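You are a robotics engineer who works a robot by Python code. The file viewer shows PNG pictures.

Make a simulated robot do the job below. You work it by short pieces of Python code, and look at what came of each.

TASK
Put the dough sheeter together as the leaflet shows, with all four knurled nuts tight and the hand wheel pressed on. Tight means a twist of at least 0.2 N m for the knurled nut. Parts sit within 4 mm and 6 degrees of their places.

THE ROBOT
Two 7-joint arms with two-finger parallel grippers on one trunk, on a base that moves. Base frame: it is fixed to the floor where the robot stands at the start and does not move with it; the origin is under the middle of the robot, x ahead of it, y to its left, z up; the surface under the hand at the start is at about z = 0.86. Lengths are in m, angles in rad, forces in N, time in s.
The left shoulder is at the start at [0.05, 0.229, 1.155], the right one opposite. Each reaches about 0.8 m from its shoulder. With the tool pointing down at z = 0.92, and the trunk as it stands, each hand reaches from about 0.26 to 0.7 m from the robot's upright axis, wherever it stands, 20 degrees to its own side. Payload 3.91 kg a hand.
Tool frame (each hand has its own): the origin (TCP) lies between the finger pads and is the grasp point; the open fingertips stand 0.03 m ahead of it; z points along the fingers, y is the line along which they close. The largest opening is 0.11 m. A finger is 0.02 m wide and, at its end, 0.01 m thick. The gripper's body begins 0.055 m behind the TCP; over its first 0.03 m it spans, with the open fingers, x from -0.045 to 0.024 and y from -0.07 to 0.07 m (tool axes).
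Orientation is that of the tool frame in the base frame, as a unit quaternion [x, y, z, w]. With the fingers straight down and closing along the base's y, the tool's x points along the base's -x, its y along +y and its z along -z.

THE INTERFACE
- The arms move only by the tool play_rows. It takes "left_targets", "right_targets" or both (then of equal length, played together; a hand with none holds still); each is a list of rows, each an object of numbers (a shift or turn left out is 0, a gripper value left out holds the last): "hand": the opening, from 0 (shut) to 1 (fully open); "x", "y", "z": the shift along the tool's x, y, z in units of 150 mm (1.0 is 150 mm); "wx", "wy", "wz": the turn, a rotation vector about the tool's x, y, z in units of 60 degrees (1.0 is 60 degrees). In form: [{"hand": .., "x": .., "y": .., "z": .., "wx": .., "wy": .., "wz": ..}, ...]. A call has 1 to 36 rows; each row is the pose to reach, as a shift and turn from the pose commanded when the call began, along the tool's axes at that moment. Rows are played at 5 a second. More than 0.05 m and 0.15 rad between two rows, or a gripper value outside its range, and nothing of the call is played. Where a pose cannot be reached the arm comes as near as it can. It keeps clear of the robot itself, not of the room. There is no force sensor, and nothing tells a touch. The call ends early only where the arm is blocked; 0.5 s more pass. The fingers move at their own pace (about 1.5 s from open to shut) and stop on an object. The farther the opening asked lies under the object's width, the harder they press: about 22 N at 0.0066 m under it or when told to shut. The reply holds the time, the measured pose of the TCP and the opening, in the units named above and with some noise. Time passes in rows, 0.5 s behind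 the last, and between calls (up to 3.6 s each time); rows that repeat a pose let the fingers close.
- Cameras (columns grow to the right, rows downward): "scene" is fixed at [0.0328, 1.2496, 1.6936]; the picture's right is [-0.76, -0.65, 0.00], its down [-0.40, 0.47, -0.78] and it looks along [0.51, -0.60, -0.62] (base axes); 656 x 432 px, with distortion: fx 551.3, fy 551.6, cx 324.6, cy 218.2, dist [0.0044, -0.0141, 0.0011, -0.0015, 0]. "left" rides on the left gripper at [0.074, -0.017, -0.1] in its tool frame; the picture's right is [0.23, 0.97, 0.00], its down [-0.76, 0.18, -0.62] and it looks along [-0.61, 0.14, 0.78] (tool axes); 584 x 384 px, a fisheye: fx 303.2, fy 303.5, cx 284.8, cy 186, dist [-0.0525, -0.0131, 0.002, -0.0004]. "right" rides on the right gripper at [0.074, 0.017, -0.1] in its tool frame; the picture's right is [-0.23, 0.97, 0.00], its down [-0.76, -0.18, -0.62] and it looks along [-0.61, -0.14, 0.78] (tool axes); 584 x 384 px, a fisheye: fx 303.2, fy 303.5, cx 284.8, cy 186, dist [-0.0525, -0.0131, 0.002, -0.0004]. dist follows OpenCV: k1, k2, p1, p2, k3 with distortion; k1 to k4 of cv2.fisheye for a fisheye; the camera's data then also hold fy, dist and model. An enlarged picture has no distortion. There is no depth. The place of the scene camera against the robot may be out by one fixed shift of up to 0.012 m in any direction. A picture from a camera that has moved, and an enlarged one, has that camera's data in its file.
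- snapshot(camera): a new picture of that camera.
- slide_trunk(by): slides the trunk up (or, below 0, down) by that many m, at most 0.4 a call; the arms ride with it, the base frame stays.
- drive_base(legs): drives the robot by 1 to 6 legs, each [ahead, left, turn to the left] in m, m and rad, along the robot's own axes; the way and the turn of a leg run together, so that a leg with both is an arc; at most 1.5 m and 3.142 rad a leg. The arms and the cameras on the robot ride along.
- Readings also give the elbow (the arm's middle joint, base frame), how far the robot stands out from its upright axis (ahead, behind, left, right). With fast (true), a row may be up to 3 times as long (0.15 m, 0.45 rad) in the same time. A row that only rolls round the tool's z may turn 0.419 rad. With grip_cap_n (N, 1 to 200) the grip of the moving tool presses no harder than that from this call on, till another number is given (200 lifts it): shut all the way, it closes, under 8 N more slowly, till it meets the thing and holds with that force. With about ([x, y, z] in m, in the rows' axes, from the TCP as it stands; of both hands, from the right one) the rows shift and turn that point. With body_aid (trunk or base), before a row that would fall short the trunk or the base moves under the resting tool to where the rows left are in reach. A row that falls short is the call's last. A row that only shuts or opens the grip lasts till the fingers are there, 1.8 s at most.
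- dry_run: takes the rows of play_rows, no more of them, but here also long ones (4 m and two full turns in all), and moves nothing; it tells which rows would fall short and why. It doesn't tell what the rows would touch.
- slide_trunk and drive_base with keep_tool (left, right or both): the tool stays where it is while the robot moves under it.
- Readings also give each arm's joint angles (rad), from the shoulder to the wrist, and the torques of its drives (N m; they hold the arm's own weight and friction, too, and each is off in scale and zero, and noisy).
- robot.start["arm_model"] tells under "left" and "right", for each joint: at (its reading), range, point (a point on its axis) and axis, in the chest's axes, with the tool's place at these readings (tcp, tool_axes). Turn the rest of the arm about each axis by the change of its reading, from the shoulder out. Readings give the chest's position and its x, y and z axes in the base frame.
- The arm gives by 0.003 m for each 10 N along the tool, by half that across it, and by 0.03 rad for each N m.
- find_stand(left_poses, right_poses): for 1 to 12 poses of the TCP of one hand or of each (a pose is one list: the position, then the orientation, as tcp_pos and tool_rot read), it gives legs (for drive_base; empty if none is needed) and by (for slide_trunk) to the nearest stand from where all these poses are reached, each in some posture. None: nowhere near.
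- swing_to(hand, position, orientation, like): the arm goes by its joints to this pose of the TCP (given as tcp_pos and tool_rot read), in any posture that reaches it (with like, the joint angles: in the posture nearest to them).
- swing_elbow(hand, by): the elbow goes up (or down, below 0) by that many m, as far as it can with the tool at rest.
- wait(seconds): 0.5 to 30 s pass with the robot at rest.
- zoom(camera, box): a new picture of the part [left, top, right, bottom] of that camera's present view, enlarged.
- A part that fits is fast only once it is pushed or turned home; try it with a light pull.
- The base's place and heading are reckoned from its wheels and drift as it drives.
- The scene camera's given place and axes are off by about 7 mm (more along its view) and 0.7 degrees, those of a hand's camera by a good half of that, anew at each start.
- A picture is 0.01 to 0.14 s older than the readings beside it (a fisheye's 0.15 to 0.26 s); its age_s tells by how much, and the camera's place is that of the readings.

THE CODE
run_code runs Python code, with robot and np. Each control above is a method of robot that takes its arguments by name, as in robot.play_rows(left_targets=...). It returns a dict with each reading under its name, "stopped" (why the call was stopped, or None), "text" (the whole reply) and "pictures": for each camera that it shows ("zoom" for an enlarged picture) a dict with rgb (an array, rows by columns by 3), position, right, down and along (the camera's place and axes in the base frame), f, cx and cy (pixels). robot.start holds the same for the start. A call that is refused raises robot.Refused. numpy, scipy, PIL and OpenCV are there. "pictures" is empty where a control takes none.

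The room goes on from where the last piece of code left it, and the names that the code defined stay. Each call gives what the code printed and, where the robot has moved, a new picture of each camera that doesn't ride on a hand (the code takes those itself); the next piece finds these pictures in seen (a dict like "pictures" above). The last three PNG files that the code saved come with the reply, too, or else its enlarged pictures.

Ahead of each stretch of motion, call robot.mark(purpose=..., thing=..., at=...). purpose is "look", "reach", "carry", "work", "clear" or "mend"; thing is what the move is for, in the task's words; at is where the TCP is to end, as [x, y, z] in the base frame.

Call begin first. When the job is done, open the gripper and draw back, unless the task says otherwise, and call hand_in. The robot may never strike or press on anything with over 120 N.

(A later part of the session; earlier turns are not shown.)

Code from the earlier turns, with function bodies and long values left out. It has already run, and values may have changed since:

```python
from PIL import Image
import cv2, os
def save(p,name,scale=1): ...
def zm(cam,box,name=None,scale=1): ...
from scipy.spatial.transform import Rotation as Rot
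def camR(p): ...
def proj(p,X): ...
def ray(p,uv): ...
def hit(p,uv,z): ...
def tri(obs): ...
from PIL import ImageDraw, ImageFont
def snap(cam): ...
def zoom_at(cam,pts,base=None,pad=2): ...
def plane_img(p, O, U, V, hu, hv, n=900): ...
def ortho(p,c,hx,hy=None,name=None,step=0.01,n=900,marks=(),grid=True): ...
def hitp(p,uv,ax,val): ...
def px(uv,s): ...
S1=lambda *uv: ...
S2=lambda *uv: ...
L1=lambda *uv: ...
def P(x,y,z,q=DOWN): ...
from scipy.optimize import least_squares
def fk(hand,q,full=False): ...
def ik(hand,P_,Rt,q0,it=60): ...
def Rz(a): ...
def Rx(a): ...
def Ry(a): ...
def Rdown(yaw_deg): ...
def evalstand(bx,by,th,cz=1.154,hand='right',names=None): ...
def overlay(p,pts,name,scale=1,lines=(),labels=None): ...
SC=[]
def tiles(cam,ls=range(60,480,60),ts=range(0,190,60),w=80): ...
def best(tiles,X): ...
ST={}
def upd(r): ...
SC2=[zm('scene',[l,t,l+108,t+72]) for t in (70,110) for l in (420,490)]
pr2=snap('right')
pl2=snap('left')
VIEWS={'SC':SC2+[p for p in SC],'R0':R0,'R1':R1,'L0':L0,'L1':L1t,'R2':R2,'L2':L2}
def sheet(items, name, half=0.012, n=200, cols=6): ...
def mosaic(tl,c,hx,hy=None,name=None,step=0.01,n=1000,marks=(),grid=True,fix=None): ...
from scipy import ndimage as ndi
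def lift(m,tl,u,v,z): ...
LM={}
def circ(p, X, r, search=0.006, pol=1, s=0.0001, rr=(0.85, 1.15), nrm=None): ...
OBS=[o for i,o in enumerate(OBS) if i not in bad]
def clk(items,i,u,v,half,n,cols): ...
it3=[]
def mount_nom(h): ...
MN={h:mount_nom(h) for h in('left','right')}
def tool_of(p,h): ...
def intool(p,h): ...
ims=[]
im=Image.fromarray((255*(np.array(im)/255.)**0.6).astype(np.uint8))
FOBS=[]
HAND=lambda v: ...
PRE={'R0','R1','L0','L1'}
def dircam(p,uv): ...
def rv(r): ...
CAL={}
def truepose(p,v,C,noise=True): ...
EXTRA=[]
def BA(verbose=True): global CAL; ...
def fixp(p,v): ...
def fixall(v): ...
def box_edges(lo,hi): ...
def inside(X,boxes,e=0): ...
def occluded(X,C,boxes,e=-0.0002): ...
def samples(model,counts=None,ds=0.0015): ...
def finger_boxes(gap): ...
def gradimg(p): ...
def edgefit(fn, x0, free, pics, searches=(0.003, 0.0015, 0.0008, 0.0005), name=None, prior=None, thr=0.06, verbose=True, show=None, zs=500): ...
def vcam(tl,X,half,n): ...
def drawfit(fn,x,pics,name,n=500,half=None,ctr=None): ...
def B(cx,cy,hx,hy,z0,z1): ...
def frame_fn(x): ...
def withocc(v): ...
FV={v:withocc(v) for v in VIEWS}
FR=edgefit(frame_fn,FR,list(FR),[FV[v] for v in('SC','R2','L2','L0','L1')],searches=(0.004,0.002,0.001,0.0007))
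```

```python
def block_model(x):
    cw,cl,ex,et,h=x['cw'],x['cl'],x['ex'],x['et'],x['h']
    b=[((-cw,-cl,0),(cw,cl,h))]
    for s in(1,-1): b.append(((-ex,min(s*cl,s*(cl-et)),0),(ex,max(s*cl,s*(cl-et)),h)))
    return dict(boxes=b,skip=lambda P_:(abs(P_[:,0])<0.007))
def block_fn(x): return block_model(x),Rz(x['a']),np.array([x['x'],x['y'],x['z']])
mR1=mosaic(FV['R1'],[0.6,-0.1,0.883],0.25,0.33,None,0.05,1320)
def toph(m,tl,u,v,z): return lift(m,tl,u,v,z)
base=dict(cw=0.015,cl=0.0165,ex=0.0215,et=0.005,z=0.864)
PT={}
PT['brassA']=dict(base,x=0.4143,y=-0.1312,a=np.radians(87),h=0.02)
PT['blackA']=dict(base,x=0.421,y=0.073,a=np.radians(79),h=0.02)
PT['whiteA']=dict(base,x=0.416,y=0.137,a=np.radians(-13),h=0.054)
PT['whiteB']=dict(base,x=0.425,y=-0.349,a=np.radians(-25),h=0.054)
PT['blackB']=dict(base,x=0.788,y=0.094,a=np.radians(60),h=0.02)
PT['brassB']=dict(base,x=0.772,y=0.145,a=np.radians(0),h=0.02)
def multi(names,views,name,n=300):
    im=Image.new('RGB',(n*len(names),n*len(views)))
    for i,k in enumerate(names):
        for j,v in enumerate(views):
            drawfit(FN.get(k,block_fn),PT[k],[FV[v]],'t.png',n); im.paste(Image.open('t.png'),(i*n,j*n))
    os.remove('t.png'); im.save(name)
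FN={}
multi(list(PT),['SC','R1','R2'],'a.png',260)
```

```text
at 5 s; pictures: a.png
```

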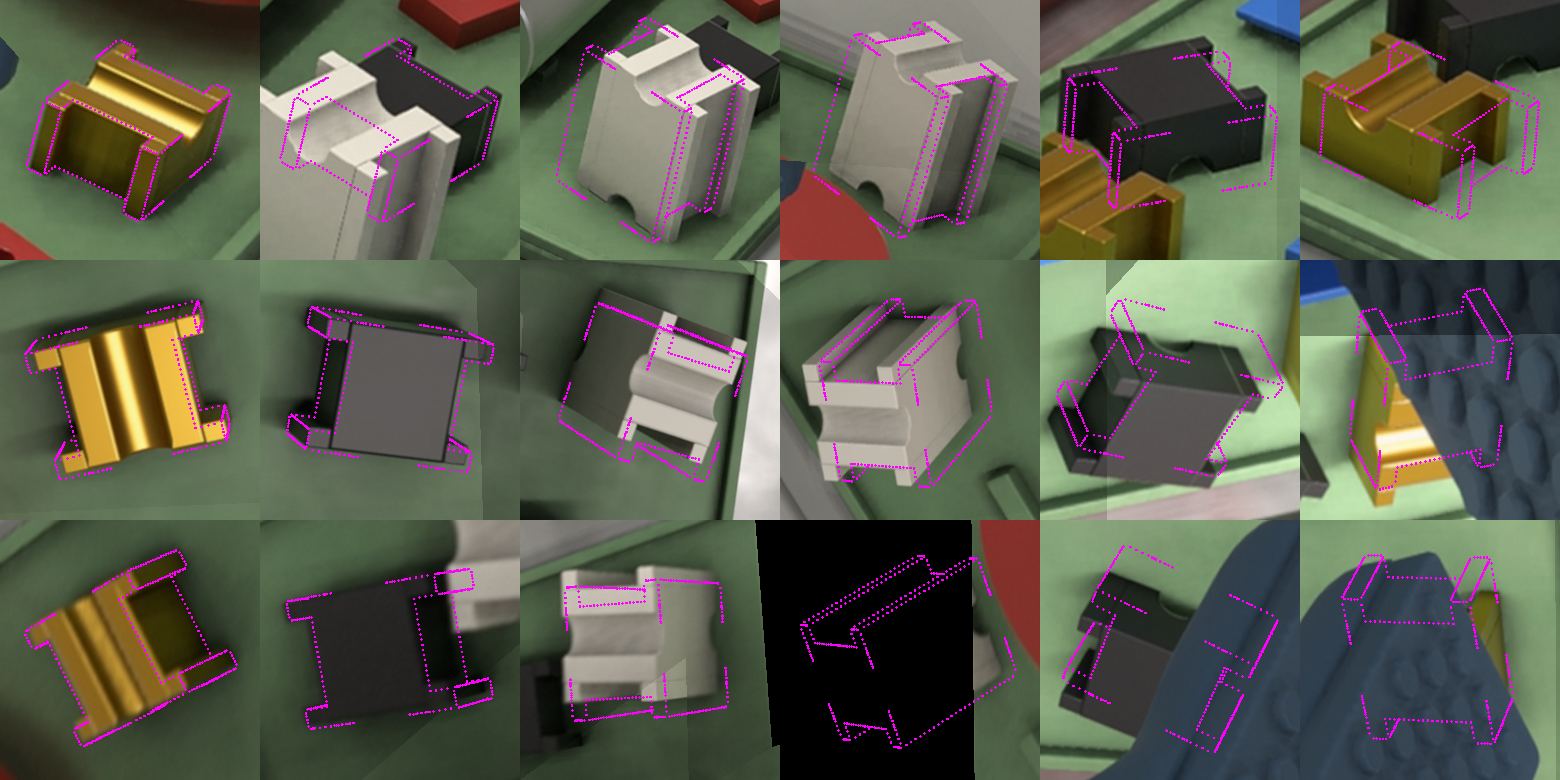

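```python
G=['x','y','a','z','h','cw','cl','ex','et']
PT['brassA']=edgefit(block_fn,PT['brassA'],G,[FV[v] for v in('SC','R0','R1','R2','L0')],searches=(0.002,0.001,0.0006,0.0005))
for k in PT:
    for g in('z','cw','cl','ex','et'): PT[k][g]=PT['brassA'][g]
PT['whiteA'].update(x=0.413,y=0.136,h=0.058); PT['whiteB'].update(x=0.4205,y=-0.349,h=0.058); PT['blackB'].update(x=0.786,y=0.088,a=np.radians(62)); PT['brassB'].update(x=0.781,y=0.149,a=np.radians(3))
for k,vs in dict(blackA=('R0','R1','R2','L0'),whiteA=('SC','R0','R1','R2','L0'),whiteB=('SC','R0','R1'),blackB=('SC','R1','L2'),brassB=('SC','L2','R1')).items():
    PT[k]=edgefit(block_fn,PT[k],['x','y','a','h'],[FV[v] for v in vs],searches=(0.004,0.003,0.002,0.001,0.0006),thr=0.03)
multi(list(PT),['SC','R1','R2'],'a.png',260)
```

```text
{'x': 0.4137, 'y': -0.1295, 'a': 1.5095, 'z': 0.865, 'h': 0.0196, 'cw': 0.0151, 'cl': 0.016, 'ex': 0.0209, 'et': 0.0051} n 1001 med mm 0.12
{'x': 0.4199, 'y': 0.0718, 'a': 1.3979, 'h': 0.0198} n 745 med mm 0.17
{'x': 0.4101, 'y': 0.136, 'a': -0.2687, 'h': 0.0528} n 1264 med mm 0.17
{'x': 0.4226, 'y': -0.3556, 'a': -0.427, 'h': 0.0528} n 772 med mm 0.14
{'x': 0.7868, 'y': 0.0873, 'a': 1.1145, 'h': 0.0224} n 281 med mm 0.21
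{'x': 0.7793, 'y': 0.1462, 'a': -0.0557, 'h': 0.0193} n 409 med mm 0.16
at 5 s; pictures: a.png
```

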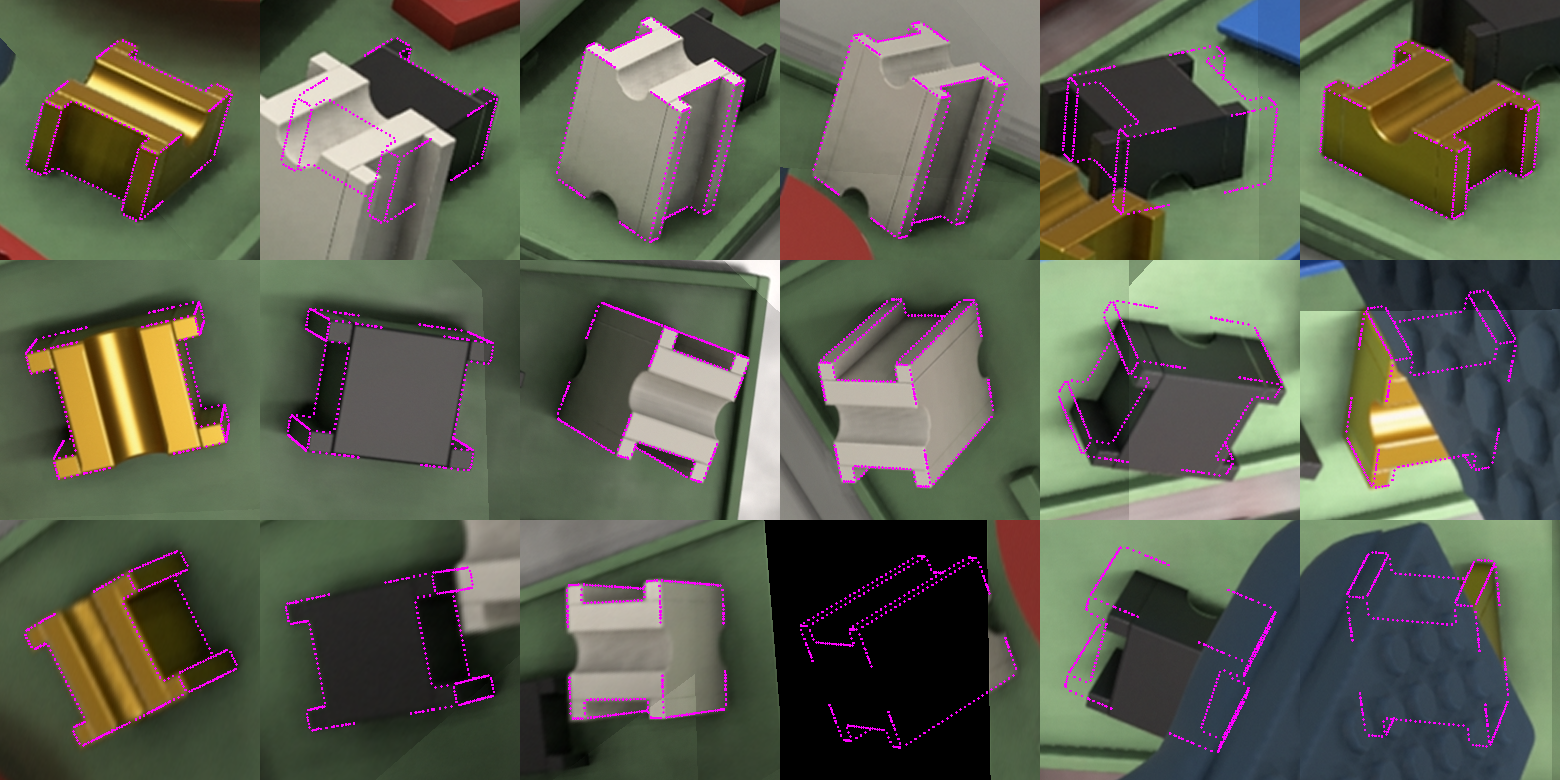

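```python
PT['blackB'].update(x=0.789,y=0.093,a=1.06,h=0.0198)
PT['blackB']=edgefit(block_fn,PT['blackB'],['x','y','a'],[FV[v] for v in ('SC','R1')],searches=(0.002,0.0015,0.001,0.0006),thr=0.02)
def pose_of(x): return Rz(x['a']),np.array([x['x'],x['y'],x['z']])
def tray_model(x):
    hx,hy,h,w=x['hx'],x['hy'],x['h'],x['w']
    return dict(boxes=[B(0,0,hx,hy,0,x.get('fl',0.002))]+[B(s*(hx-w/2),0,w/2,hy,0,h) for s in(1,-1)]+[B(0,s*(hy-w/2),hx,w/2,0,h) for s in(1,-1)])
def strap_model(x): return dict(boxes=[B(0,0,x['hx'],x['hy'],0,x['h'])],circles=[((s*x['hs'],0,x['h']),x['r'],2) for s in(1,-1)],occ=[B(0,0,.004,.004,0,.022)])
def table_model(x):
    return dict(boxes=[B(0,0,x['hx'],x['hy'],0,x['h'])]+[B(x['ro'],s*x['ry'],x['rx'],x['rt'],x['h'],x['rh']) for s in(1,-1)],circles=[((x['ho'],s*x['hs'],x['h']),x['r'],2) for s in(1,-1)])
def flour_model(x):
    m=tray_model(x); m['boxes']+=[B(0,s*(x['hy']+x['tl'])/2,x['tw'],(x['tl']-x['hy'])/2,0,x['th']) for s in(1,-1)]
    m['circles']=[((0,s*x['hs'],x['th']),x['r'],2) for s in(1,-1)]; return m
def lid_model(x): return dict(boxes=[B(0,0,x['hx'],x['hy'],0,x['h']),B(0,0,x['kx'],x['ky'],x['h'],x['kh'])])
mk=lambda mod:(lambda x:(mod(x),*pose_of(x)))
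FN.update(tray=mk(tray_model),strapA=mk(strap_model),strapB=mk(strap_model),table1=mk(table_model),table2=mk(table_model),flour=mk(flour_model),lid=mk(lid_model))
PT['tray']=dict(x=0.678,y=0.031,a=0.03,z=0.865,hx=0.045,hy=0.101,h=0.022,w=0.002)
for k,(a,b) in dict(strapA=('sA1','sA2'),strapB=('sB1','sB2')).items():
    c=(LM[a]+LM[b])/2; d=LM[a]-LM[b]; PT[k]=dict(x=c[0],y=c[1],a=np.arctan2(d[1],d[0]),z=0.865,hx=0.04,hy=0.011,h=0.0086,hs=0.028,r=0.0038)
PT['table1']=dict(x=0.7405,y=-0.2975,a=-0.012,z=0.8845,hx=0.06,hy=0.104,h=0.003,ro=0,ry=0.081,rx=0.052,rt=0.0015,rh=0.019,ho=0.001,hs=0.0924,r=0.0048)
PT['flour']=dict(x=0.596,y=-0.2645,a=-0.012,z=0.866,hx=0.0225,hy=0.089,h=0.045,w=0.002,tl=0.1325,tw=0.0125,th=0.003,hs=0.1185,r=0.0048)
PT['lid']=dict(x=0.787,y=-0.062,a=-0.005,z=0.871,hx=0.026,hy=0.092,h=0.002,kx=0.006,ky=0.025,kh=0.016)
multi(['tray','table1','flour','lid'],['SC','R1'],'a.png',400)
multi(['blackB','strapA','strapB'],['SC','R1'],'b.png',300)
```

```text
{'x': 0.7893, 'y': 0.092, 'a': 1.072} n 208 med mm 0.19
at 5 s; pictures: a.png, b.png
```

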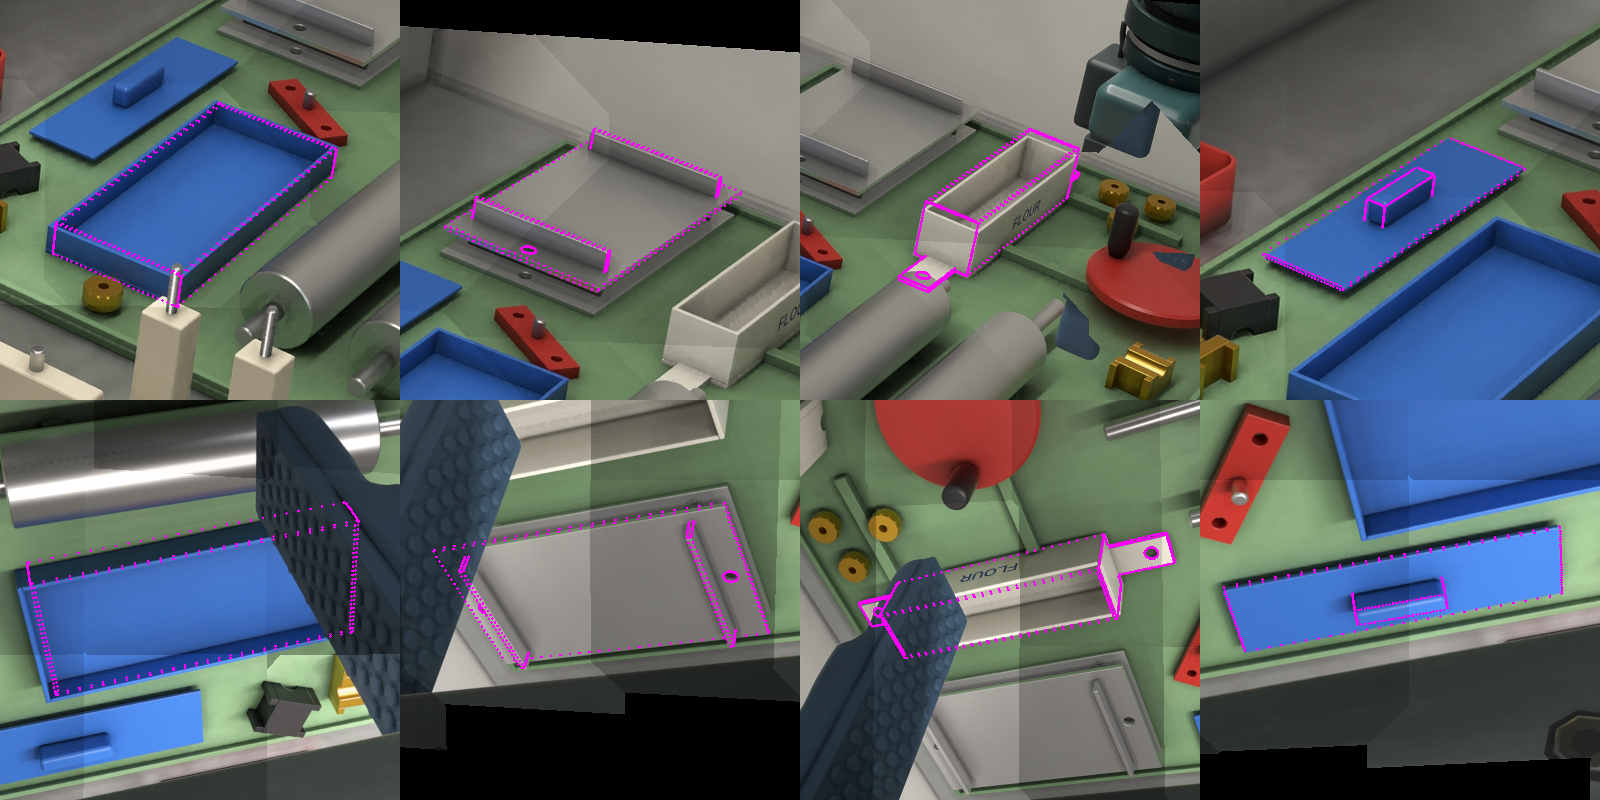

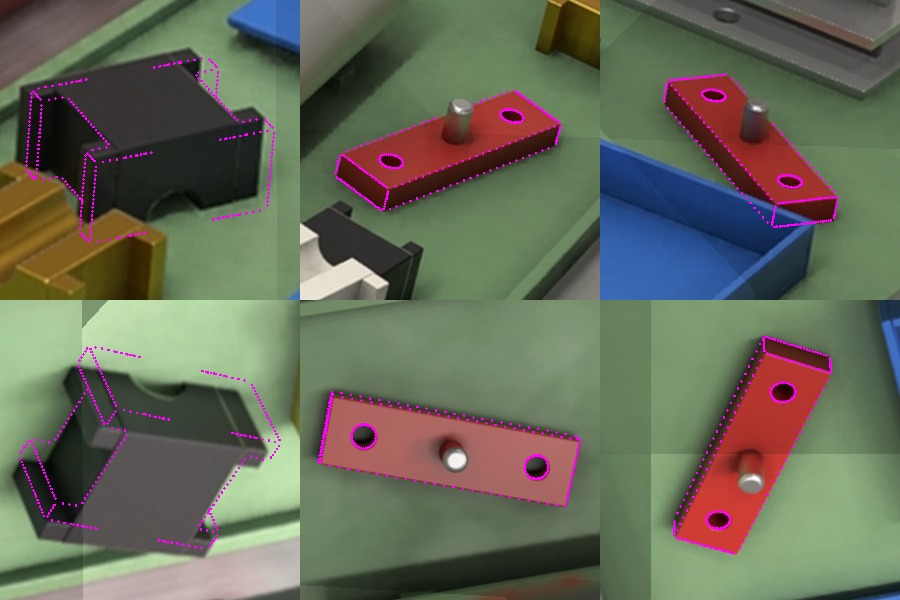

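```python
V=lambda *a:[FV[v] for v in a]
PT['blackB'].update(x=0.7935,y=0.0905,a=1.05)
PT['blackB']=edgefit(block_fn,PT['blackB'],['x','y','a'],V('SC','R1'),searches=(0.002,0.0015,0.001,0.0006),thr=0.02)
PT['tray'].update(x=0.682,y=0.026,a=0.02)
PT['tray']=edgefit(FN['tray'],PT['tray'],['x','y','a','hx','hy','h'],V('SC','R1','R2'),searches=(0.004,0.003,0.002,0.001,0.0006))
for k in('strapA','strapB'): PT[k]=edgefit(FN[k],PT[k],['x','y','a','hx','hy','h','hs','r'],V('SC','R0','R1','R2'),searches=(0.001,0.0006))
PT['table1']=edgefit(FN['table1'],PT['table1'],['x','y','a','z','hx','hy','ro','ry','rx','rh','ho','hs','r'],V('SC','R1','R2'),searches=(0.003,0.002,0.001,0.0006),thr=0.03)
PT['flour']=edgefit(FN['flour'],PT['flour'],['x','y','a','hx','hy','h','tl','tw','th','hs','r'],V('SC','R1','R0','R2'),searches=(0.003,0.002,0.001,0.0006))
PT['lid']=edgefit(FN['lid'],PT['lid'],['x','y','a','z','hx','hy','kx','ky','kh'],V('SC','R1','R2'),searches=(0.003,0.002,0.001,0.0006))
def roller_model(x):
    r,l,sr=x['r'],x['l'],x['sr']
    return dict(boxes=[],circles=[((0,l,0),r,1),((0,-l,0),r,1),((0,x['e1'],0),sr,1),((0,-x['e2'],0),sr,1)],occ=[B(0,0,r*.7,l-0.001,-r*.7,r*.7),B(0,0,r*.92,l-0.001,-r*.38,r*.38),B(0,0,r*.38,l-0.001,-r*.92,r*.92)])
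FN['rollL']=FN['rollU']=mk(roller_model)
PT['rollL']=dict(x=0.493,y=0.029,a=-0.008,z=0.891,r=0.025,l=0.103,sr=0.006,e1=0.137,e2=0.175)
PT['rollU']=dict(x=0.569,y=0.029,a=-0.008,z=0.891,r=0.025,l=0.103,sr=0.006,e1=0.137,e2=0.137)
multi(['tray','table1','flour','lid'],['SC','R1'],'a.png',400)
multi(['rollL','rollU'],['SC','R1','R2'],'b.png',500)
multi(['blackB'],['SC'],'c.png',300)
```

```text
{'x': 0.793, 'y': 0.0903, 'a': 1.1486} n 356 med mm 0.19
{'x': 0.6809, 'y': 0.0262, 'a': 0.0398, 'hx': 0.0456, 'hy': 0.1041, 'h': 0.0195} n 720 med mm 0.12
{'x': 0.4249, 'y': -0.0259, 'a': 1.2269, 'hx': 0.0399, 'hy': 0.0107, 'h': 0.0084, 'hs': 0.0281, 'r': 0.0039} n 758 med mm 0.16
{'x': 0.6896, 'y': -0.1295, 'a': 2.5523, 'hx': 0.0402, 'hy': 0.0109, 'h': 0.0083, 'hs': 0.0282, 'r': 0.0035} n 665 med mm 0.09
{'x': 0.7425, 'y': -0.2983, 'a': -0.004, 'z': 0.8838, 'hx': 0.0603, 'hy': 0.105, 'ro': -0.0006, 'ry': 0.0805, 'rx': 0.0526, 'rh': 0.0172, 'ho': -0.0002, 'hs': 0.0926, 'r': 0.0044} n 803 med mm 0.12
{'x': 0.5959, 'y': -0.2635, 'a': -0.0109, 'hx': 0.0241, 'hy': 0.0893, 'h': 0.0433, 'tl': 0.1318, 'tw': 0.012, 'th': 0.0034, 'hs': 0.1176, 'r': 0.0047} n 1379 med mm 0.13
{'x': 0.7873, 'y': -0.063, 'a': 0.0078, 'z': 0.8701, 'hx': 0.026, 'hy': 0.0924, 'kx': 0.0062, 'ky': 0.0236, 'kh': 0.0167} n 565 med mm 0.11
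at 5 s; pictures: a.png, b.png, c.png
```

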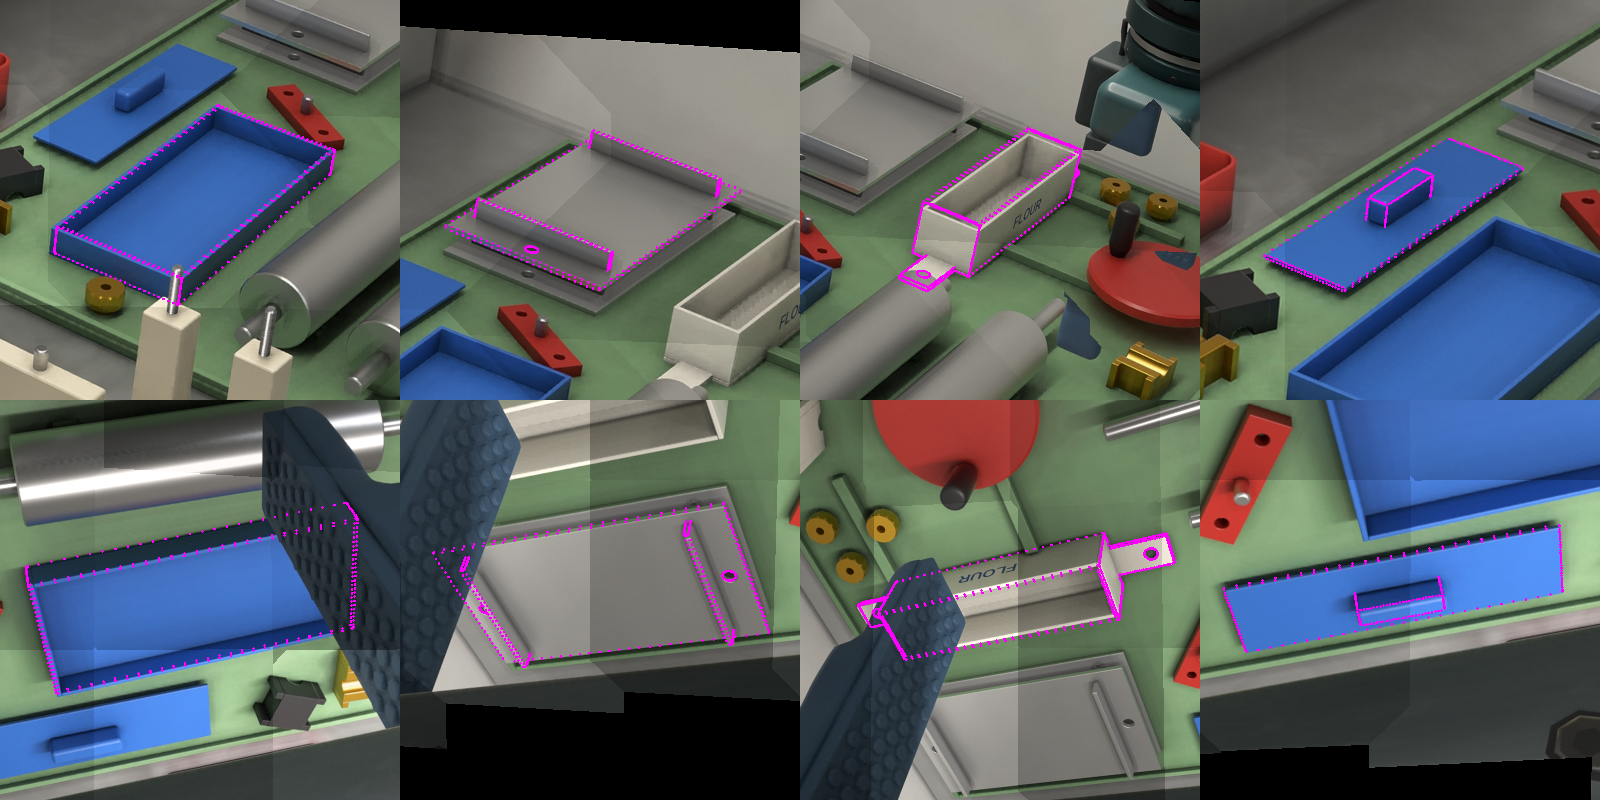

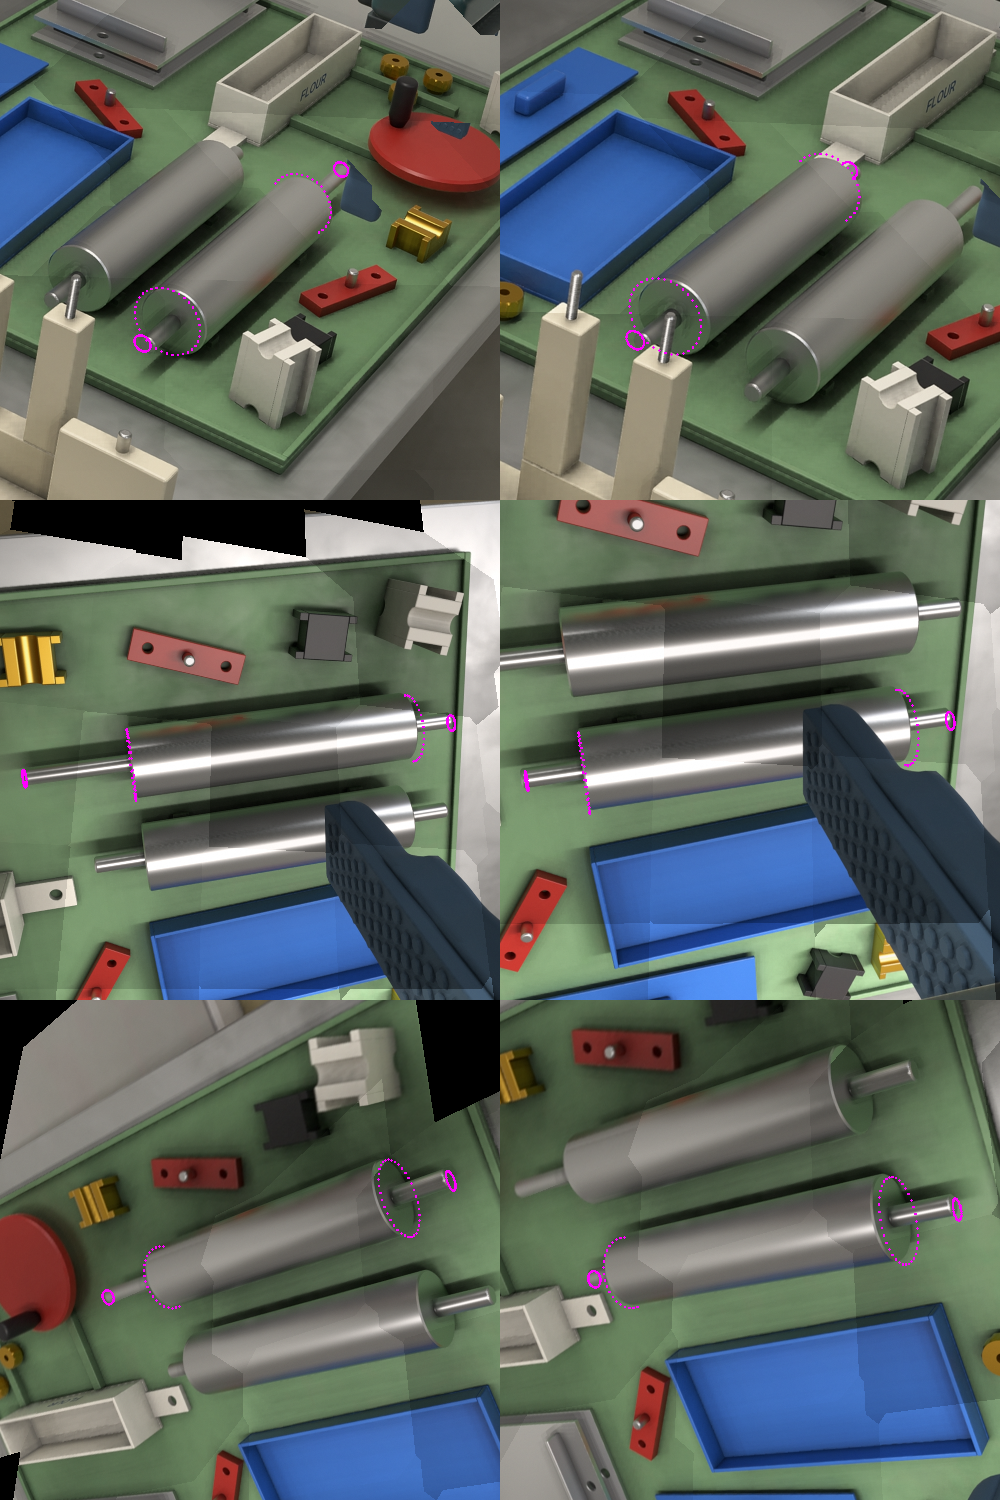

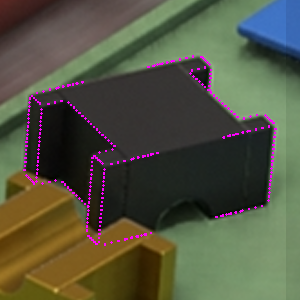

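```python
for k,x0 in(('rollL',0.4915),('rollU',0.567)):
    PT[k].update(x=x0,y=0.027,l=0.101,e1=0.1365,e2=0.175 if k=='rollL' else 0.1365)
    PT[k]=edgefit(FN[k],PT[k],['x','y','a','z','r','l','sr','e1','e2'],V('SC','R0','R1','R2','L0'),searches=(0.003,0.002,0.001,0.0006),thr=0.04)
def wheel_model(x):
    return dict(boxes=[],circles=[((0,0,x['zt']),x['r'],2),((0,0,x['zb']),x['r'],2),((x['ko'],0,x['kz']),x['kr'],2)],occ=[((-x['r']*c,-x['r']*s,x['zb']+.0005),(x['r']*c,x['r']*s,x['zt']-.0005)) for c,s in [(np.cos(t),np.sin(t)) for t in np.linspace(.1,1.47,9)]]+[B(x['ko'],0,.007,.007,x['zt'],x['kz']-.002)])
FN['wheel']=mk(wheel_model)
PT['wheel']=dict(x=0.448,y=-0.229,a=-0.2,z=0.865,r=0.055,zt=0.028,zb=0.02,ko=0.04,kz=0.06,kr=0.008)
multi(['wheel'],['SC','R1','R0'],'b.png',450)
FV['SC2']=[fixp(p,'SC') for p in SC2]
drawfit(FN['wheel'],PT['wheel'],V('SC2','R1','L0'),'b.png',500)
multi(['rollL','rollU'],['SC'],'a.png',600)
# gripper housing in the scene picture at the start
gq=fixp(g if isinstance(g,dict) else SC[0],'SC'); print(type(g))
```

```text
Traceback (most recent call last):
  File "code29", line 4, in <module>
    PT[k]=edgefit(FN[k],PT[k],['x','y','a','z','r','l','sr','e1','e2'],V('SC','R0','R1','R2','L0'),searches=(0.003,0.002,0.001,0.0006),thr=0.04)
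          ~~~~~~~^^^^^^^^^^^^^^^^^^^^^^^^^^^^^^^^^^^^^^^^^^^^^^^^^^^^^^^^^^^^^^^^^^^^^^^^^^^^^^^^^^^^^^^^^^^^^^^^^^^^^^^^^^^^^^^^^^^^^^^^^^^^^^^
  File "code24", line 79, in edgefit
    s=least_squares(res,[x[k] for k in free],x_scale=0.001,loss='cauchy',f_scale=max(sr/4,0.00015)); x.update(zip(free,s.x))
  File "code24", line 75, in res
    y=dict(x); y.update(zip(free,v)); m,R,t=fn(y); Pm,_=samples(m,cn); X=Pm@R.T+t
                                                   ^^^^
ValueError: too many values to unpack (expected 2)
at 5 s; pictures: none, as the robot has not moved
```

```python
def samples(model,counts=None,ds=0.0015):
    P_=[];T=[];ok=[];cn=[];j=0; boxes=model['boxes']
    for lo,hi in boxes:
        for p,q,nb,nc in box_edges(lo,hi):
            L=np.linalg.norm(q-p); n=counts[j] if counts is not None else int(min(25,max(2,L/ds))); cn.append(n); j+=1
            t=(np.arange(n)+1)/(n+1); X=p+t[:,None]*(q-p); P_.append(X); T.append(np.tile((q-p)/L,(n,1)))
            if counts is None:
                e=0.0002; ok.append(~(inside(X+e*(nb-nc),boxes)|inside(X+e*(nc-nb),boxes)|inside(X+e*(nb+nc),boxes)))
    for c,r,ax in model.get('circles',[]):
        th=np.linspace(0,2*np.pi,48,endpoint=False); u=np.eye(3)[(ax+1)%3]; v=np.eye(3)[(ax+2)%3]
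        P_.append(np.array(c)+r*(np.cos(th)[:,None]*u+np.sin(th)[:,None]*v)); T.append(-np.sin(th)[:,None]*u+np.cos(th)[:,None]*v); ok.append(np.ones(48,bool))
    P_=np.vstack(P_); T=np.vstack(T)
    if counts is not None: return P_,T
    ok=np.concatenate(ok)
    if 'skip' in model: ok&=~model['skip'](P_)
    return P_,T,ok,cn
for k,x0 in(('rollL',0.4915),('rollU',0.567)):
    PT[k].update(x=x0,y=0.027,l=0.101,e1=0.1365,e2=0.175 if k=='rollL' else 0.1365)
    PT[k]=edgefit(FN[k],PT[k],['x','y','a','z','r','l','sr','e1','e2'],V('SC','R0','R1','R2','L0'),searches=(0.003,0.002,0.001,0.0006),thr=0.04)
def wheel_model(x):
    return dict(boxes=[],circles=[((0,0,x['zt']),x['r'],2),((0,0,x['zb']),x['r'],2),((x['ko'],0,x['kz']),x['kr'],2)],occ=[((-x['r']*c,-x['r']*s,x['zb']+.0005),(x['r']*c,x['r']*s,x['zt']-.0005)) for c,s in [(np.cos(t),np.sin(t)) for t in np.linspace(.1,1.47,9)]]+[B(x['ko'],0,.007,.007,x['zt'],x['kz']-.002)])
FN['wheel']=mk(wheel_model)
PT['wheel']=dict(x=0.448,y=-0.232,a=-0.2,z=0.865,r=0.055,zt=0.028,zb=0.02,ko=0.04,kz=0.06,kr=0.008)
FV['SC2']=[fixp(p,'SC') for p in SC2]
drawfit(FN['wheel'],PT['wheel'],V('SC2','R1','L0'),'b.png',500)
multi(['rollL','rollU'],['SC'],'a.png',600)
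T,Rt,_=FV['L2'][0]['occ']
gz=[fixp(zm('scene',b),'SC') for b in ([385,40,495,115],[385,90,495,165],[385,135,495,210])]
def grip_fn(x): return dict(boxes=[((-x['a'],-x['b'],x['c']),(x['a'],x['b'],x['d'])),((-0.024,-x['e'],-0.11),(0.024,x['e'],x['c'])),((-0.045,-0.02,-0.12),(-0.024,0.02,x['f']))]+finger_boxes(0.11)[1:]),Rt,T
GR=dict(a=0.02,b=0.055,c=-0.075,d=-0.055,e=0.055,f=-0.08)
drawfit(grip_fn,GR,[gz],'c.png',900)
```

```text
{'x': 0.4915, 'y': 0.027, 'a': -0.0062, 'z': 0.8894, 'r': 0.0246, 'l': 0.1008, 'sr': 0.0053, 'e1': 0.1366, 'e2': 0.1727} n 575 med mm 0.16
{'x': 0.5666, 'y': 0.0265, 'a': -0.0027, 'z': 0.8892, 'r': 0.0249, 'l': 0.1006, 'sr': 0.0059, 'e1': 0.1367, 'e2': 0.1371} n 566 med mm 0.17
at 5 s; pictures: b.png, a.png, c.png
```

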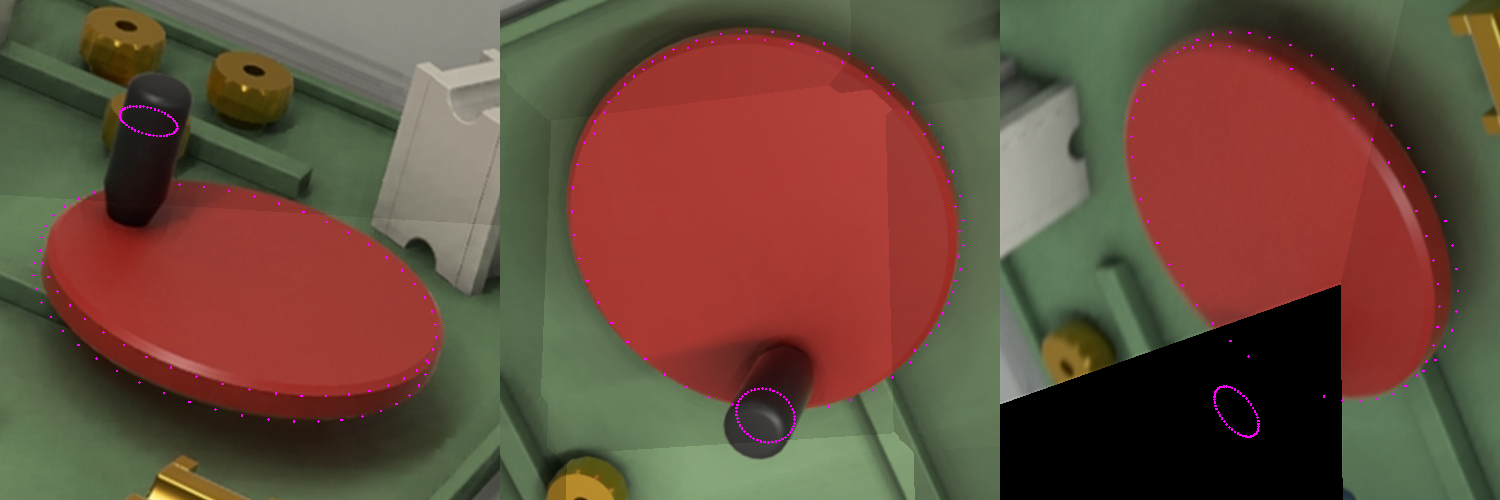

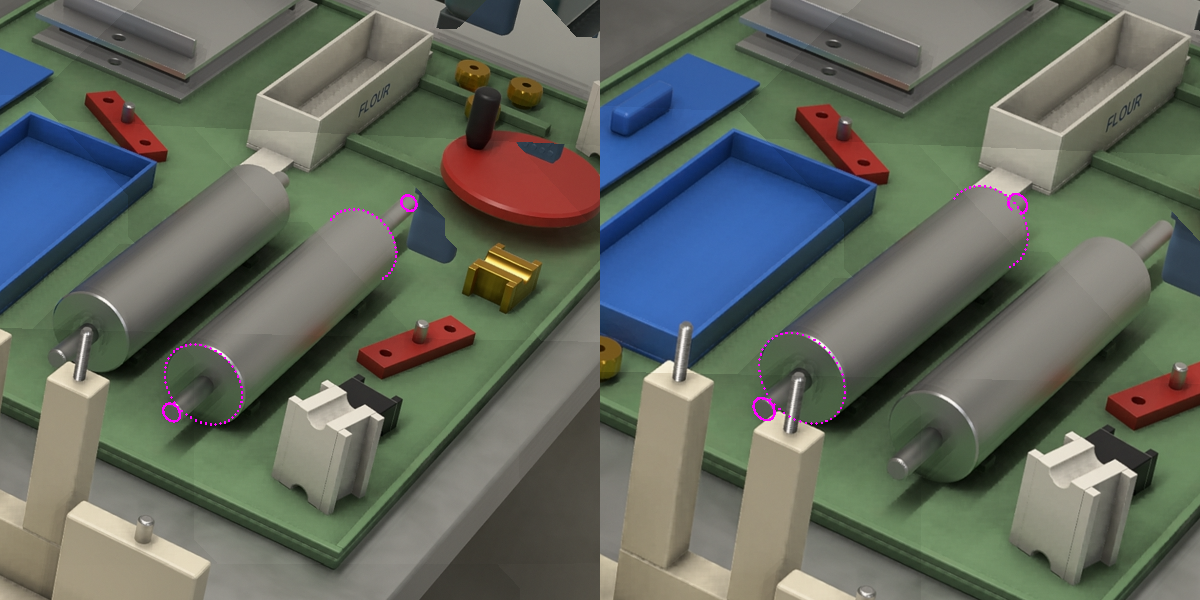

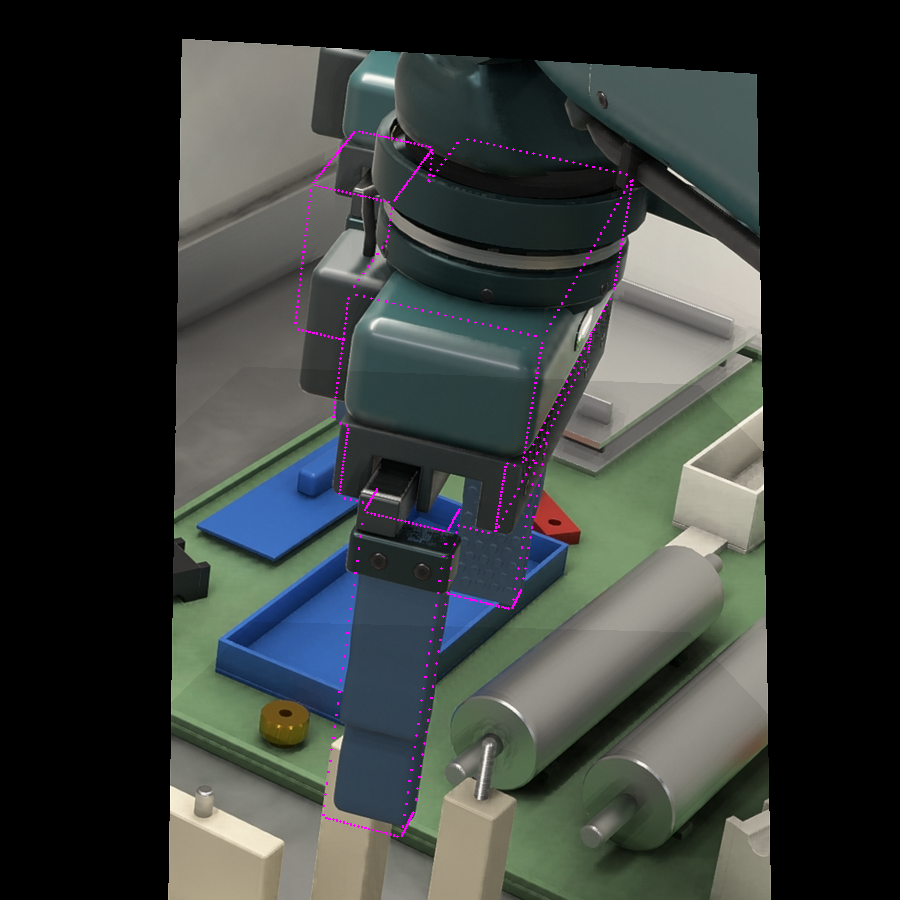

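```python
from scipy.spatial.transform import Slerp
Tc,Rc_=tool_of(pr2,'right')
CMD={'right':[ (Tc+np.array(ST['right_tcp_pos']))/2, Rdown(np.degrees(0.2945)),0.11],'left':[np.array([0.3513,0.624,1.2843]),Rdown(np.degrees(0.295)),0.11]}
def W(p,R=None,v=0.22,b=0.03,g=None,w=0.68): return dict(p=np.array(p,float),R=R,v=v,b=b,g=g,w=w)
def plan(wps,hand='right',acc=0.45,start=None):
    p0,R0_,g0=start or CMD[hand]; P_=[p0];Rs=[R0_];Gs=[g0]
    for w in wps: P_.append(w['p']); Rs.append(w['R'] if w['R'] is not None else Rs[-1]); Gs.append(w['g'] if w['g'] is not None else Gs[-1])
    n=len(wps); P_=np.array(P_); sl=Slerp(np.arange(n+1),Rot.from_matrix(np.array(Rs)))
    ang=[(Rot.from_matrix(Rs[i].T@Rs[i+1])).magnitude() for i in range(n)]
    L=[max(np.linalg.norm(P_[i+1]-P_[i]),ang[i]*0.25,1e-5) for i in range(n)]
    lin=lambda u:np.array([np.interp(u,np.arange(n+1),P_[:,k]) for k in range(3)]).T
    u=np.concatenate([np.linspace(i,i+1,200,endpoint=False) for i in range(n)]+[[n]]); X=lin(u)
    for i in range(1,n):
        b=min(wps[i-1]['b'],0.5*L[i-1] if i>1 else 0.9*L[i-1],0.5*L[i] if i<n-1 else 0.9*L[i])
        if b<=0: continue
        ua,ub=i-b/L[i-1],i+b/L[i]; k=(u>ua)&(u<ub); t=np.where(u[k]<i,0.5*(u[k]-ua)/(i-ua),0.5+0.5*(u[k]-i)/(ub-i))[:,None]
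        X[k]=(1-t)**2*lin(ua)+2*t*(1-t)*P_[i]+t**2*lin(ub)
    seg=np.minimum(u[:-1].astype(int),n-1); dp=np.linalg.norm(np.diff(X,axis=0),axis=1); da=np.array(ang)[seg]*np.diff(u)
    ds=np.maximum(np.maximum(dp,da*0.25),1e-8); vm=np.minimum(np.array([w['v'] for w in wps])[seg]*ds/np.maximum(dp,1e-12),np.array([w['w'] for w in wps])[seg]*ds/np.maximum(da,1e-12)); vm=np.minimum(vm,1.0)
    v=np.r_[0,np.minimum(vm[:-1],vm[1:]),0]
    for i in range(1,len(v)): v[i]=min(v[i],np.sqrt(v[i-1]**2+2*acc*ds[i-1]))
    for i in range(len(v)-2,-1,-1): v[i]=min(v[i],np.sqrt(v[i+1]**2+2*acc*ds[i]))
    t=np.r_[0,np.cumsum(2*ds/(v[:-1]+v[1:]))]; N=max(1,int(np.ceil(t[-1]/0.2))); ts=np.arange(1,N+1)/N*t[-1]; us=np.clip(np.interp(ts,t,u),0,n)
    Xs=np.array([np.interp(ts,t,X[:,k]) for k in range(3)]).T; RR=sl(us).as_matrix()
    return [(Xs[i],RR[i],float(np.interp(us[i],np.arange(n+1),Gs))) for i in range(N)]
def torows(poses,hand='right'):
    p0,R0_,_=CMD[hand]; rows=[]
    for p,R,g in poses:
        d=R0_.T@(p-p0)/0.15; w=Rot.from_matrix(R0_.T@R).as_rotvec()/(np.pi/3)
        rows.append(dict(hand=float(np.clip(g/0.11,0,1)),x=d[0],y=d[1],z=d[2],wx=w[0],wy=w[1],wz=w[2]))
    return [{k:float(v) for k,v in r.items()} for r in rows]
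LOG=[]
def report(hand='right'):
    p=np.array(ST[hand+'_tcp_pos']); R=Rot.from_quat(ST[hand+'_tool_rot']).as_matrix()
    e=p-CMD[hand][0]; er=Rot.from_matrix(R@CMD[hand][1].T).as_rotvec()
    print('t',ST['t'],'tcp',p,'err mm',np.round(e*1e3,1),'mrad',np.round(er*1e3,1),'gap',ST[hand+'_finger_gap'],'q',ST[hand+'_joint angles'],'tau',ST[hand+'_joint torques'],'cz',ST['chest position'][2],'stopped',ST['stopped'])
def dry(poses,hand='right'):
    r=robot.dry_run(**{hand+'_targets':torows(poses[:36],hand)}); return r
def play(poses,hand='right',quiet=False,**kw):
    while poses:
        part,poses=poses[:36],poses[36:]
        r=upd(robot.play_rows(**{hand+'_targets':torows(part,hand)},**kw)); CMD[hand]=list(part[-1]); LOG.append((hand,CMD[hand],dict(ST)))
        if not quiet or r['stopped']: report(hand)
        if r['stopped']: print(r['text']); raise RuntimeError('stopped')
    return r
def hold(n,g=None,hand='right',at=None):
    p,R,g0=at or CMD[hand]; return [(p,R,g0 if g is None else g)]*n
b=PT['brassB']; hov=np.array([b['x'],b['y'],0.945])
ps=plan([W(hov+[-0.01,0.01,0.05],Rdown(np.degrees(b['a'])),g=0.05,b=0.04),W(hov,g=0.05)])
print(len(ps)); d=dry(ps); print(d.keys(),d['text'])
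```

```text
12
dict_keys(['stopped', 'text', 'every row is in reach', 'pictures']) every row is in reach
at 5 s; pictures: scene
```

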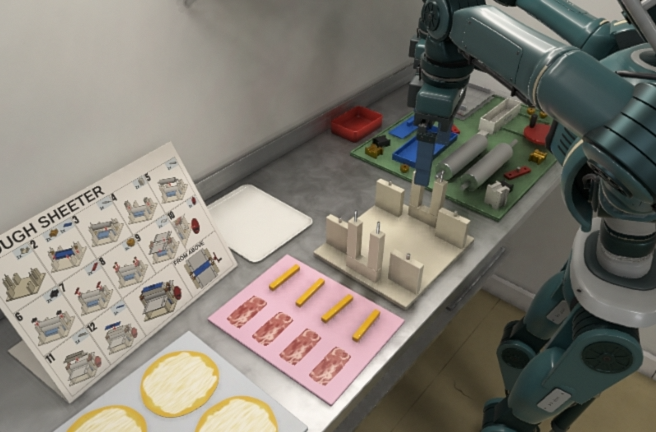

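```python
def caltool(p,h):
    t,M=MN[h]; x=CAL[h]; Rt=(M.T@rv(x[3:]).T@camR(p)).T; return p['position']-Rt@(t+x[:3]),Rt
def look(h,centres,half=0.04,gap=None):
    base=snap(h); v={'right':'R','left':'L','scene':'S'}[h]+'x'; fb=fixp(base,v); tl=[]
    H,W_=base['rgb'].shape[:2]
    for c in np.atleast_2d(centres):
        uv=proj(fb,c)[0]; D=np.linalg.norm(c-fb['position']); r=half/D*base['f']
        l,t,rr,bb=max(0,uv[0]-r),max(0,uv[1]-r),min(W_,uv[0]+r),min(H,uv[1]+r)
        if rr-l<8 or bb-t<8: continue
        tl.append(fixp(zm(h,[int(l),int(t),int(rr),int(bb)]),v))
    if h!='scene':
        T,Rt=caltool(tl[0],h)
        for p in tl: p['occ']=(T,Rt,gap or ST[h+'_finger_gap'])
    return tl
ps=plan([W(hov+[-0.01,0.01,0.05],Rdown(np.degrees(b['a'])),g=0.038,b=0.04),W(hov)])
robot.mark(purpose='reach',thing='brass bearing block',at=[b['x'],b['y'],0.906])
play(ps)
tl=look('right',[[b['x'],b['y'],0.875],[0.793,0.09,0.875],[0.72,0.13,0.88]],0.045)
print(tl[0]['occ'][0]-CMD['right'][0],Rot.from_matrix(tl[0]['occ'][1]@CMD['right'][1].T).as_rotvec())
x=edgefit(block_fn,b,['x','y','a'],[tl],name='a.png',zs=700); print(x['x']-b['x'],x['y']-b['y'])
x2=edgefit(block_fn,PT['blackB'],['x','y','a'],[tl],thr=0.03); print(x2['x']-PT['blackB']['x'],x2['y']-PT['blackB']['y'])
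save(snap('right'),'b.png',1.5)
```

```text
t 7.7 tcp [0.7786 0.1473 0.9462] err mm [-0.7  1.1  1.2] mrad [-0.1 -2.  -0.3] gap 0.038 q [1.389, 0.614, -1.695, 0.942, -1.56, 1.297, -2.452] tau [15.99, 1.01, 4.11, -0.15, 0.14, -0.19, -0.05] cz 1.2659 stopped None
[-0.0018  0.0007 -0.0006] [ 0.0004 -0.0013 -0.002 ]
{'x': 0.7767, 'y': 0.1491, 'a': -0.0572} n 190 med mm 0.06
-0.00256321821604355 0.0029641075936497896
{'x': 0.7905, 'y': 0.094, 'a': 1.141} n 127 med mm 0.06
-0.0025511587285660386 0.003657358320564602
at 8 s; pictures: scene, a.png, b.png
```

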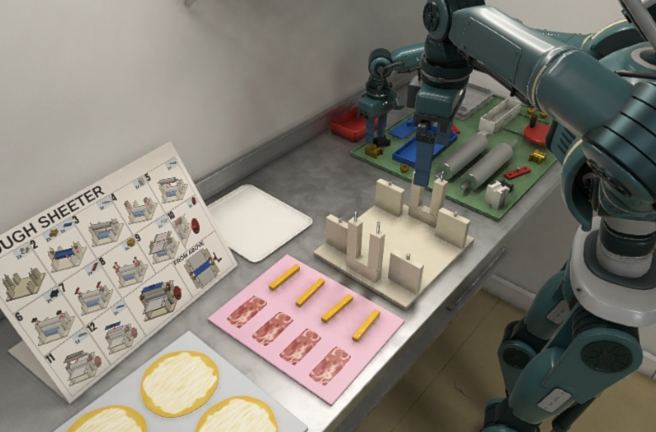

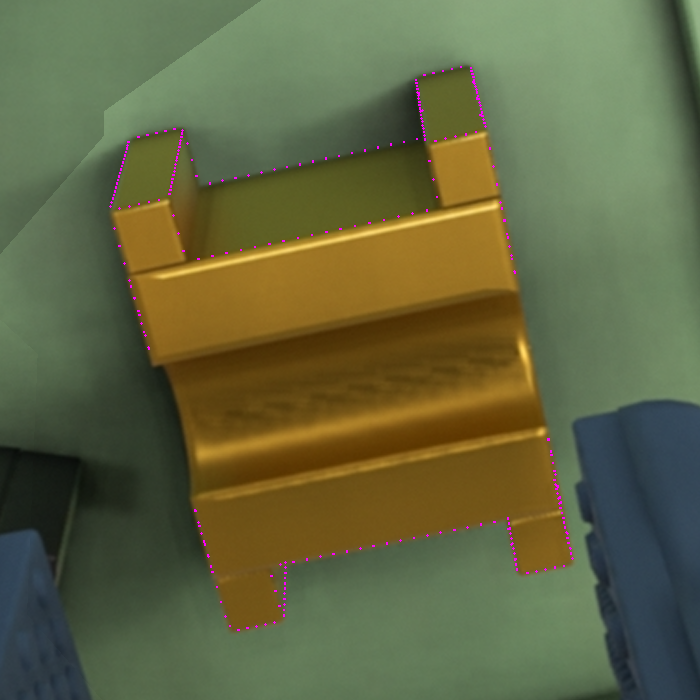

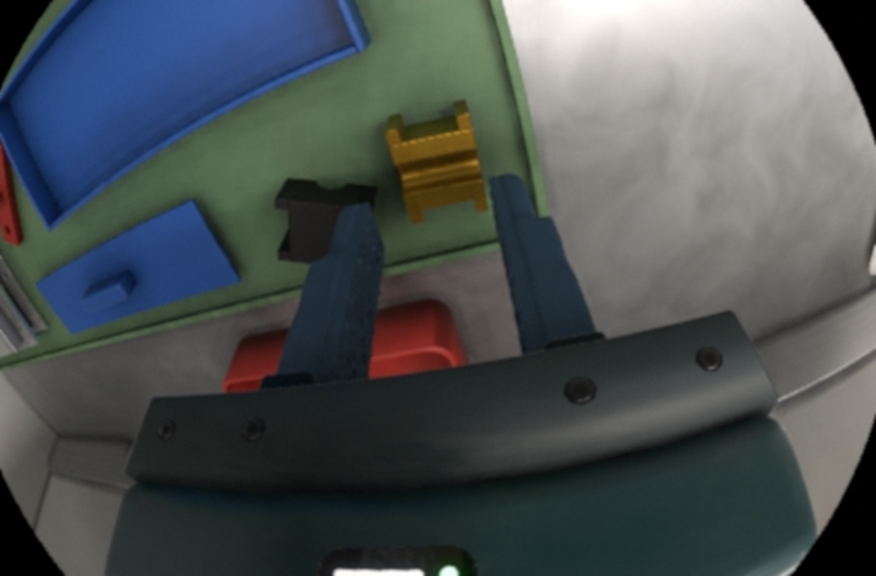

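```python
def repose(tl,h,T,Rt):
    t,M=MN[h]; x=CAL[h]; out=[]
    for p in tl:
        q=dict(p); q['position']=T+Rt@(t+x[:3]); q['right'],q['down'],q['along']=rv(x[3:])@M@Rt.T; q['occ']=(T,Rt,p['occ'][2]); out.append(q)
    return out
def lookc(centres,half=0.04,h='right'):
    tl=look(h,centres,half); Rm=Rot.from_matrix([tl[0]['occ'][1],Rot.from_quat(ST[h+'_tool_rot']).as_matrix()]).mean().as_matrix()
    return repose(tl,h,CMD[h][0],Rm)
tc=repose(tl,'right',CMD['right'][0],tl[0]['occ'][1])
x=edgefit(block_fn,dict(b,x=0.7785,y=0.1484),['x','y','a','z'],[tc])
x2=edgefit(block_fn,dict(PT['blackB'],x=0.792,y=0.093),['x','y','a','z'],[tc],thr=0.03)
x3=edgefit(block_fn,dict(b,x=0.7785,y=0.1484),['x','y','a','z','h','cw','cl','ex','et'],[tc])
sg=look('scene',[CMD['right'][0]+[0,0,0.02]],0.09)
def fing_fn(x):
    gp=x['gap']; bx=[((-0.022,-0.055,-0.075),(0.022,0.055,-0.055))]+[((-0.0097,min(s*gp/2,s*(gp/2+0.006)),-0.05),(0.0097,max(s*gp/2,s*(gp/2+0.006)),0.03)) for s in(1,-1)]
    return dict(boxes=bx),x['R'],np.array([x['x'],x['y'],x['z']])
p0=CMD['right'][0]; xf=dict(x=p0[0],y=p0[1],z=p0[2],R=CMD['right'][1],gap=0.038)
drawfit(fing_fn,xf,[sg],'a.png',800)
```

```text
{'x': 0.7785, 'y': 0.1484, 'a': -0.0572, 'z': 0.8656} n 190 med mm 0.06
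{'x': 0.7926, 'y': 0.0929, 'a': 1.1405, 'z': 0.865} n 126 med mm 0.04
{'x': 23.0855, 'y': -5.4408, 'a': -0.058, 'z': -54.3527, 'h': 6.3669, 'cw': 4.5708, 'cl': 4.9612, 'ex': 6.434, 'et': 1.6157} n 394 med mm 3.31
at 8 s; pictures: a.png
```

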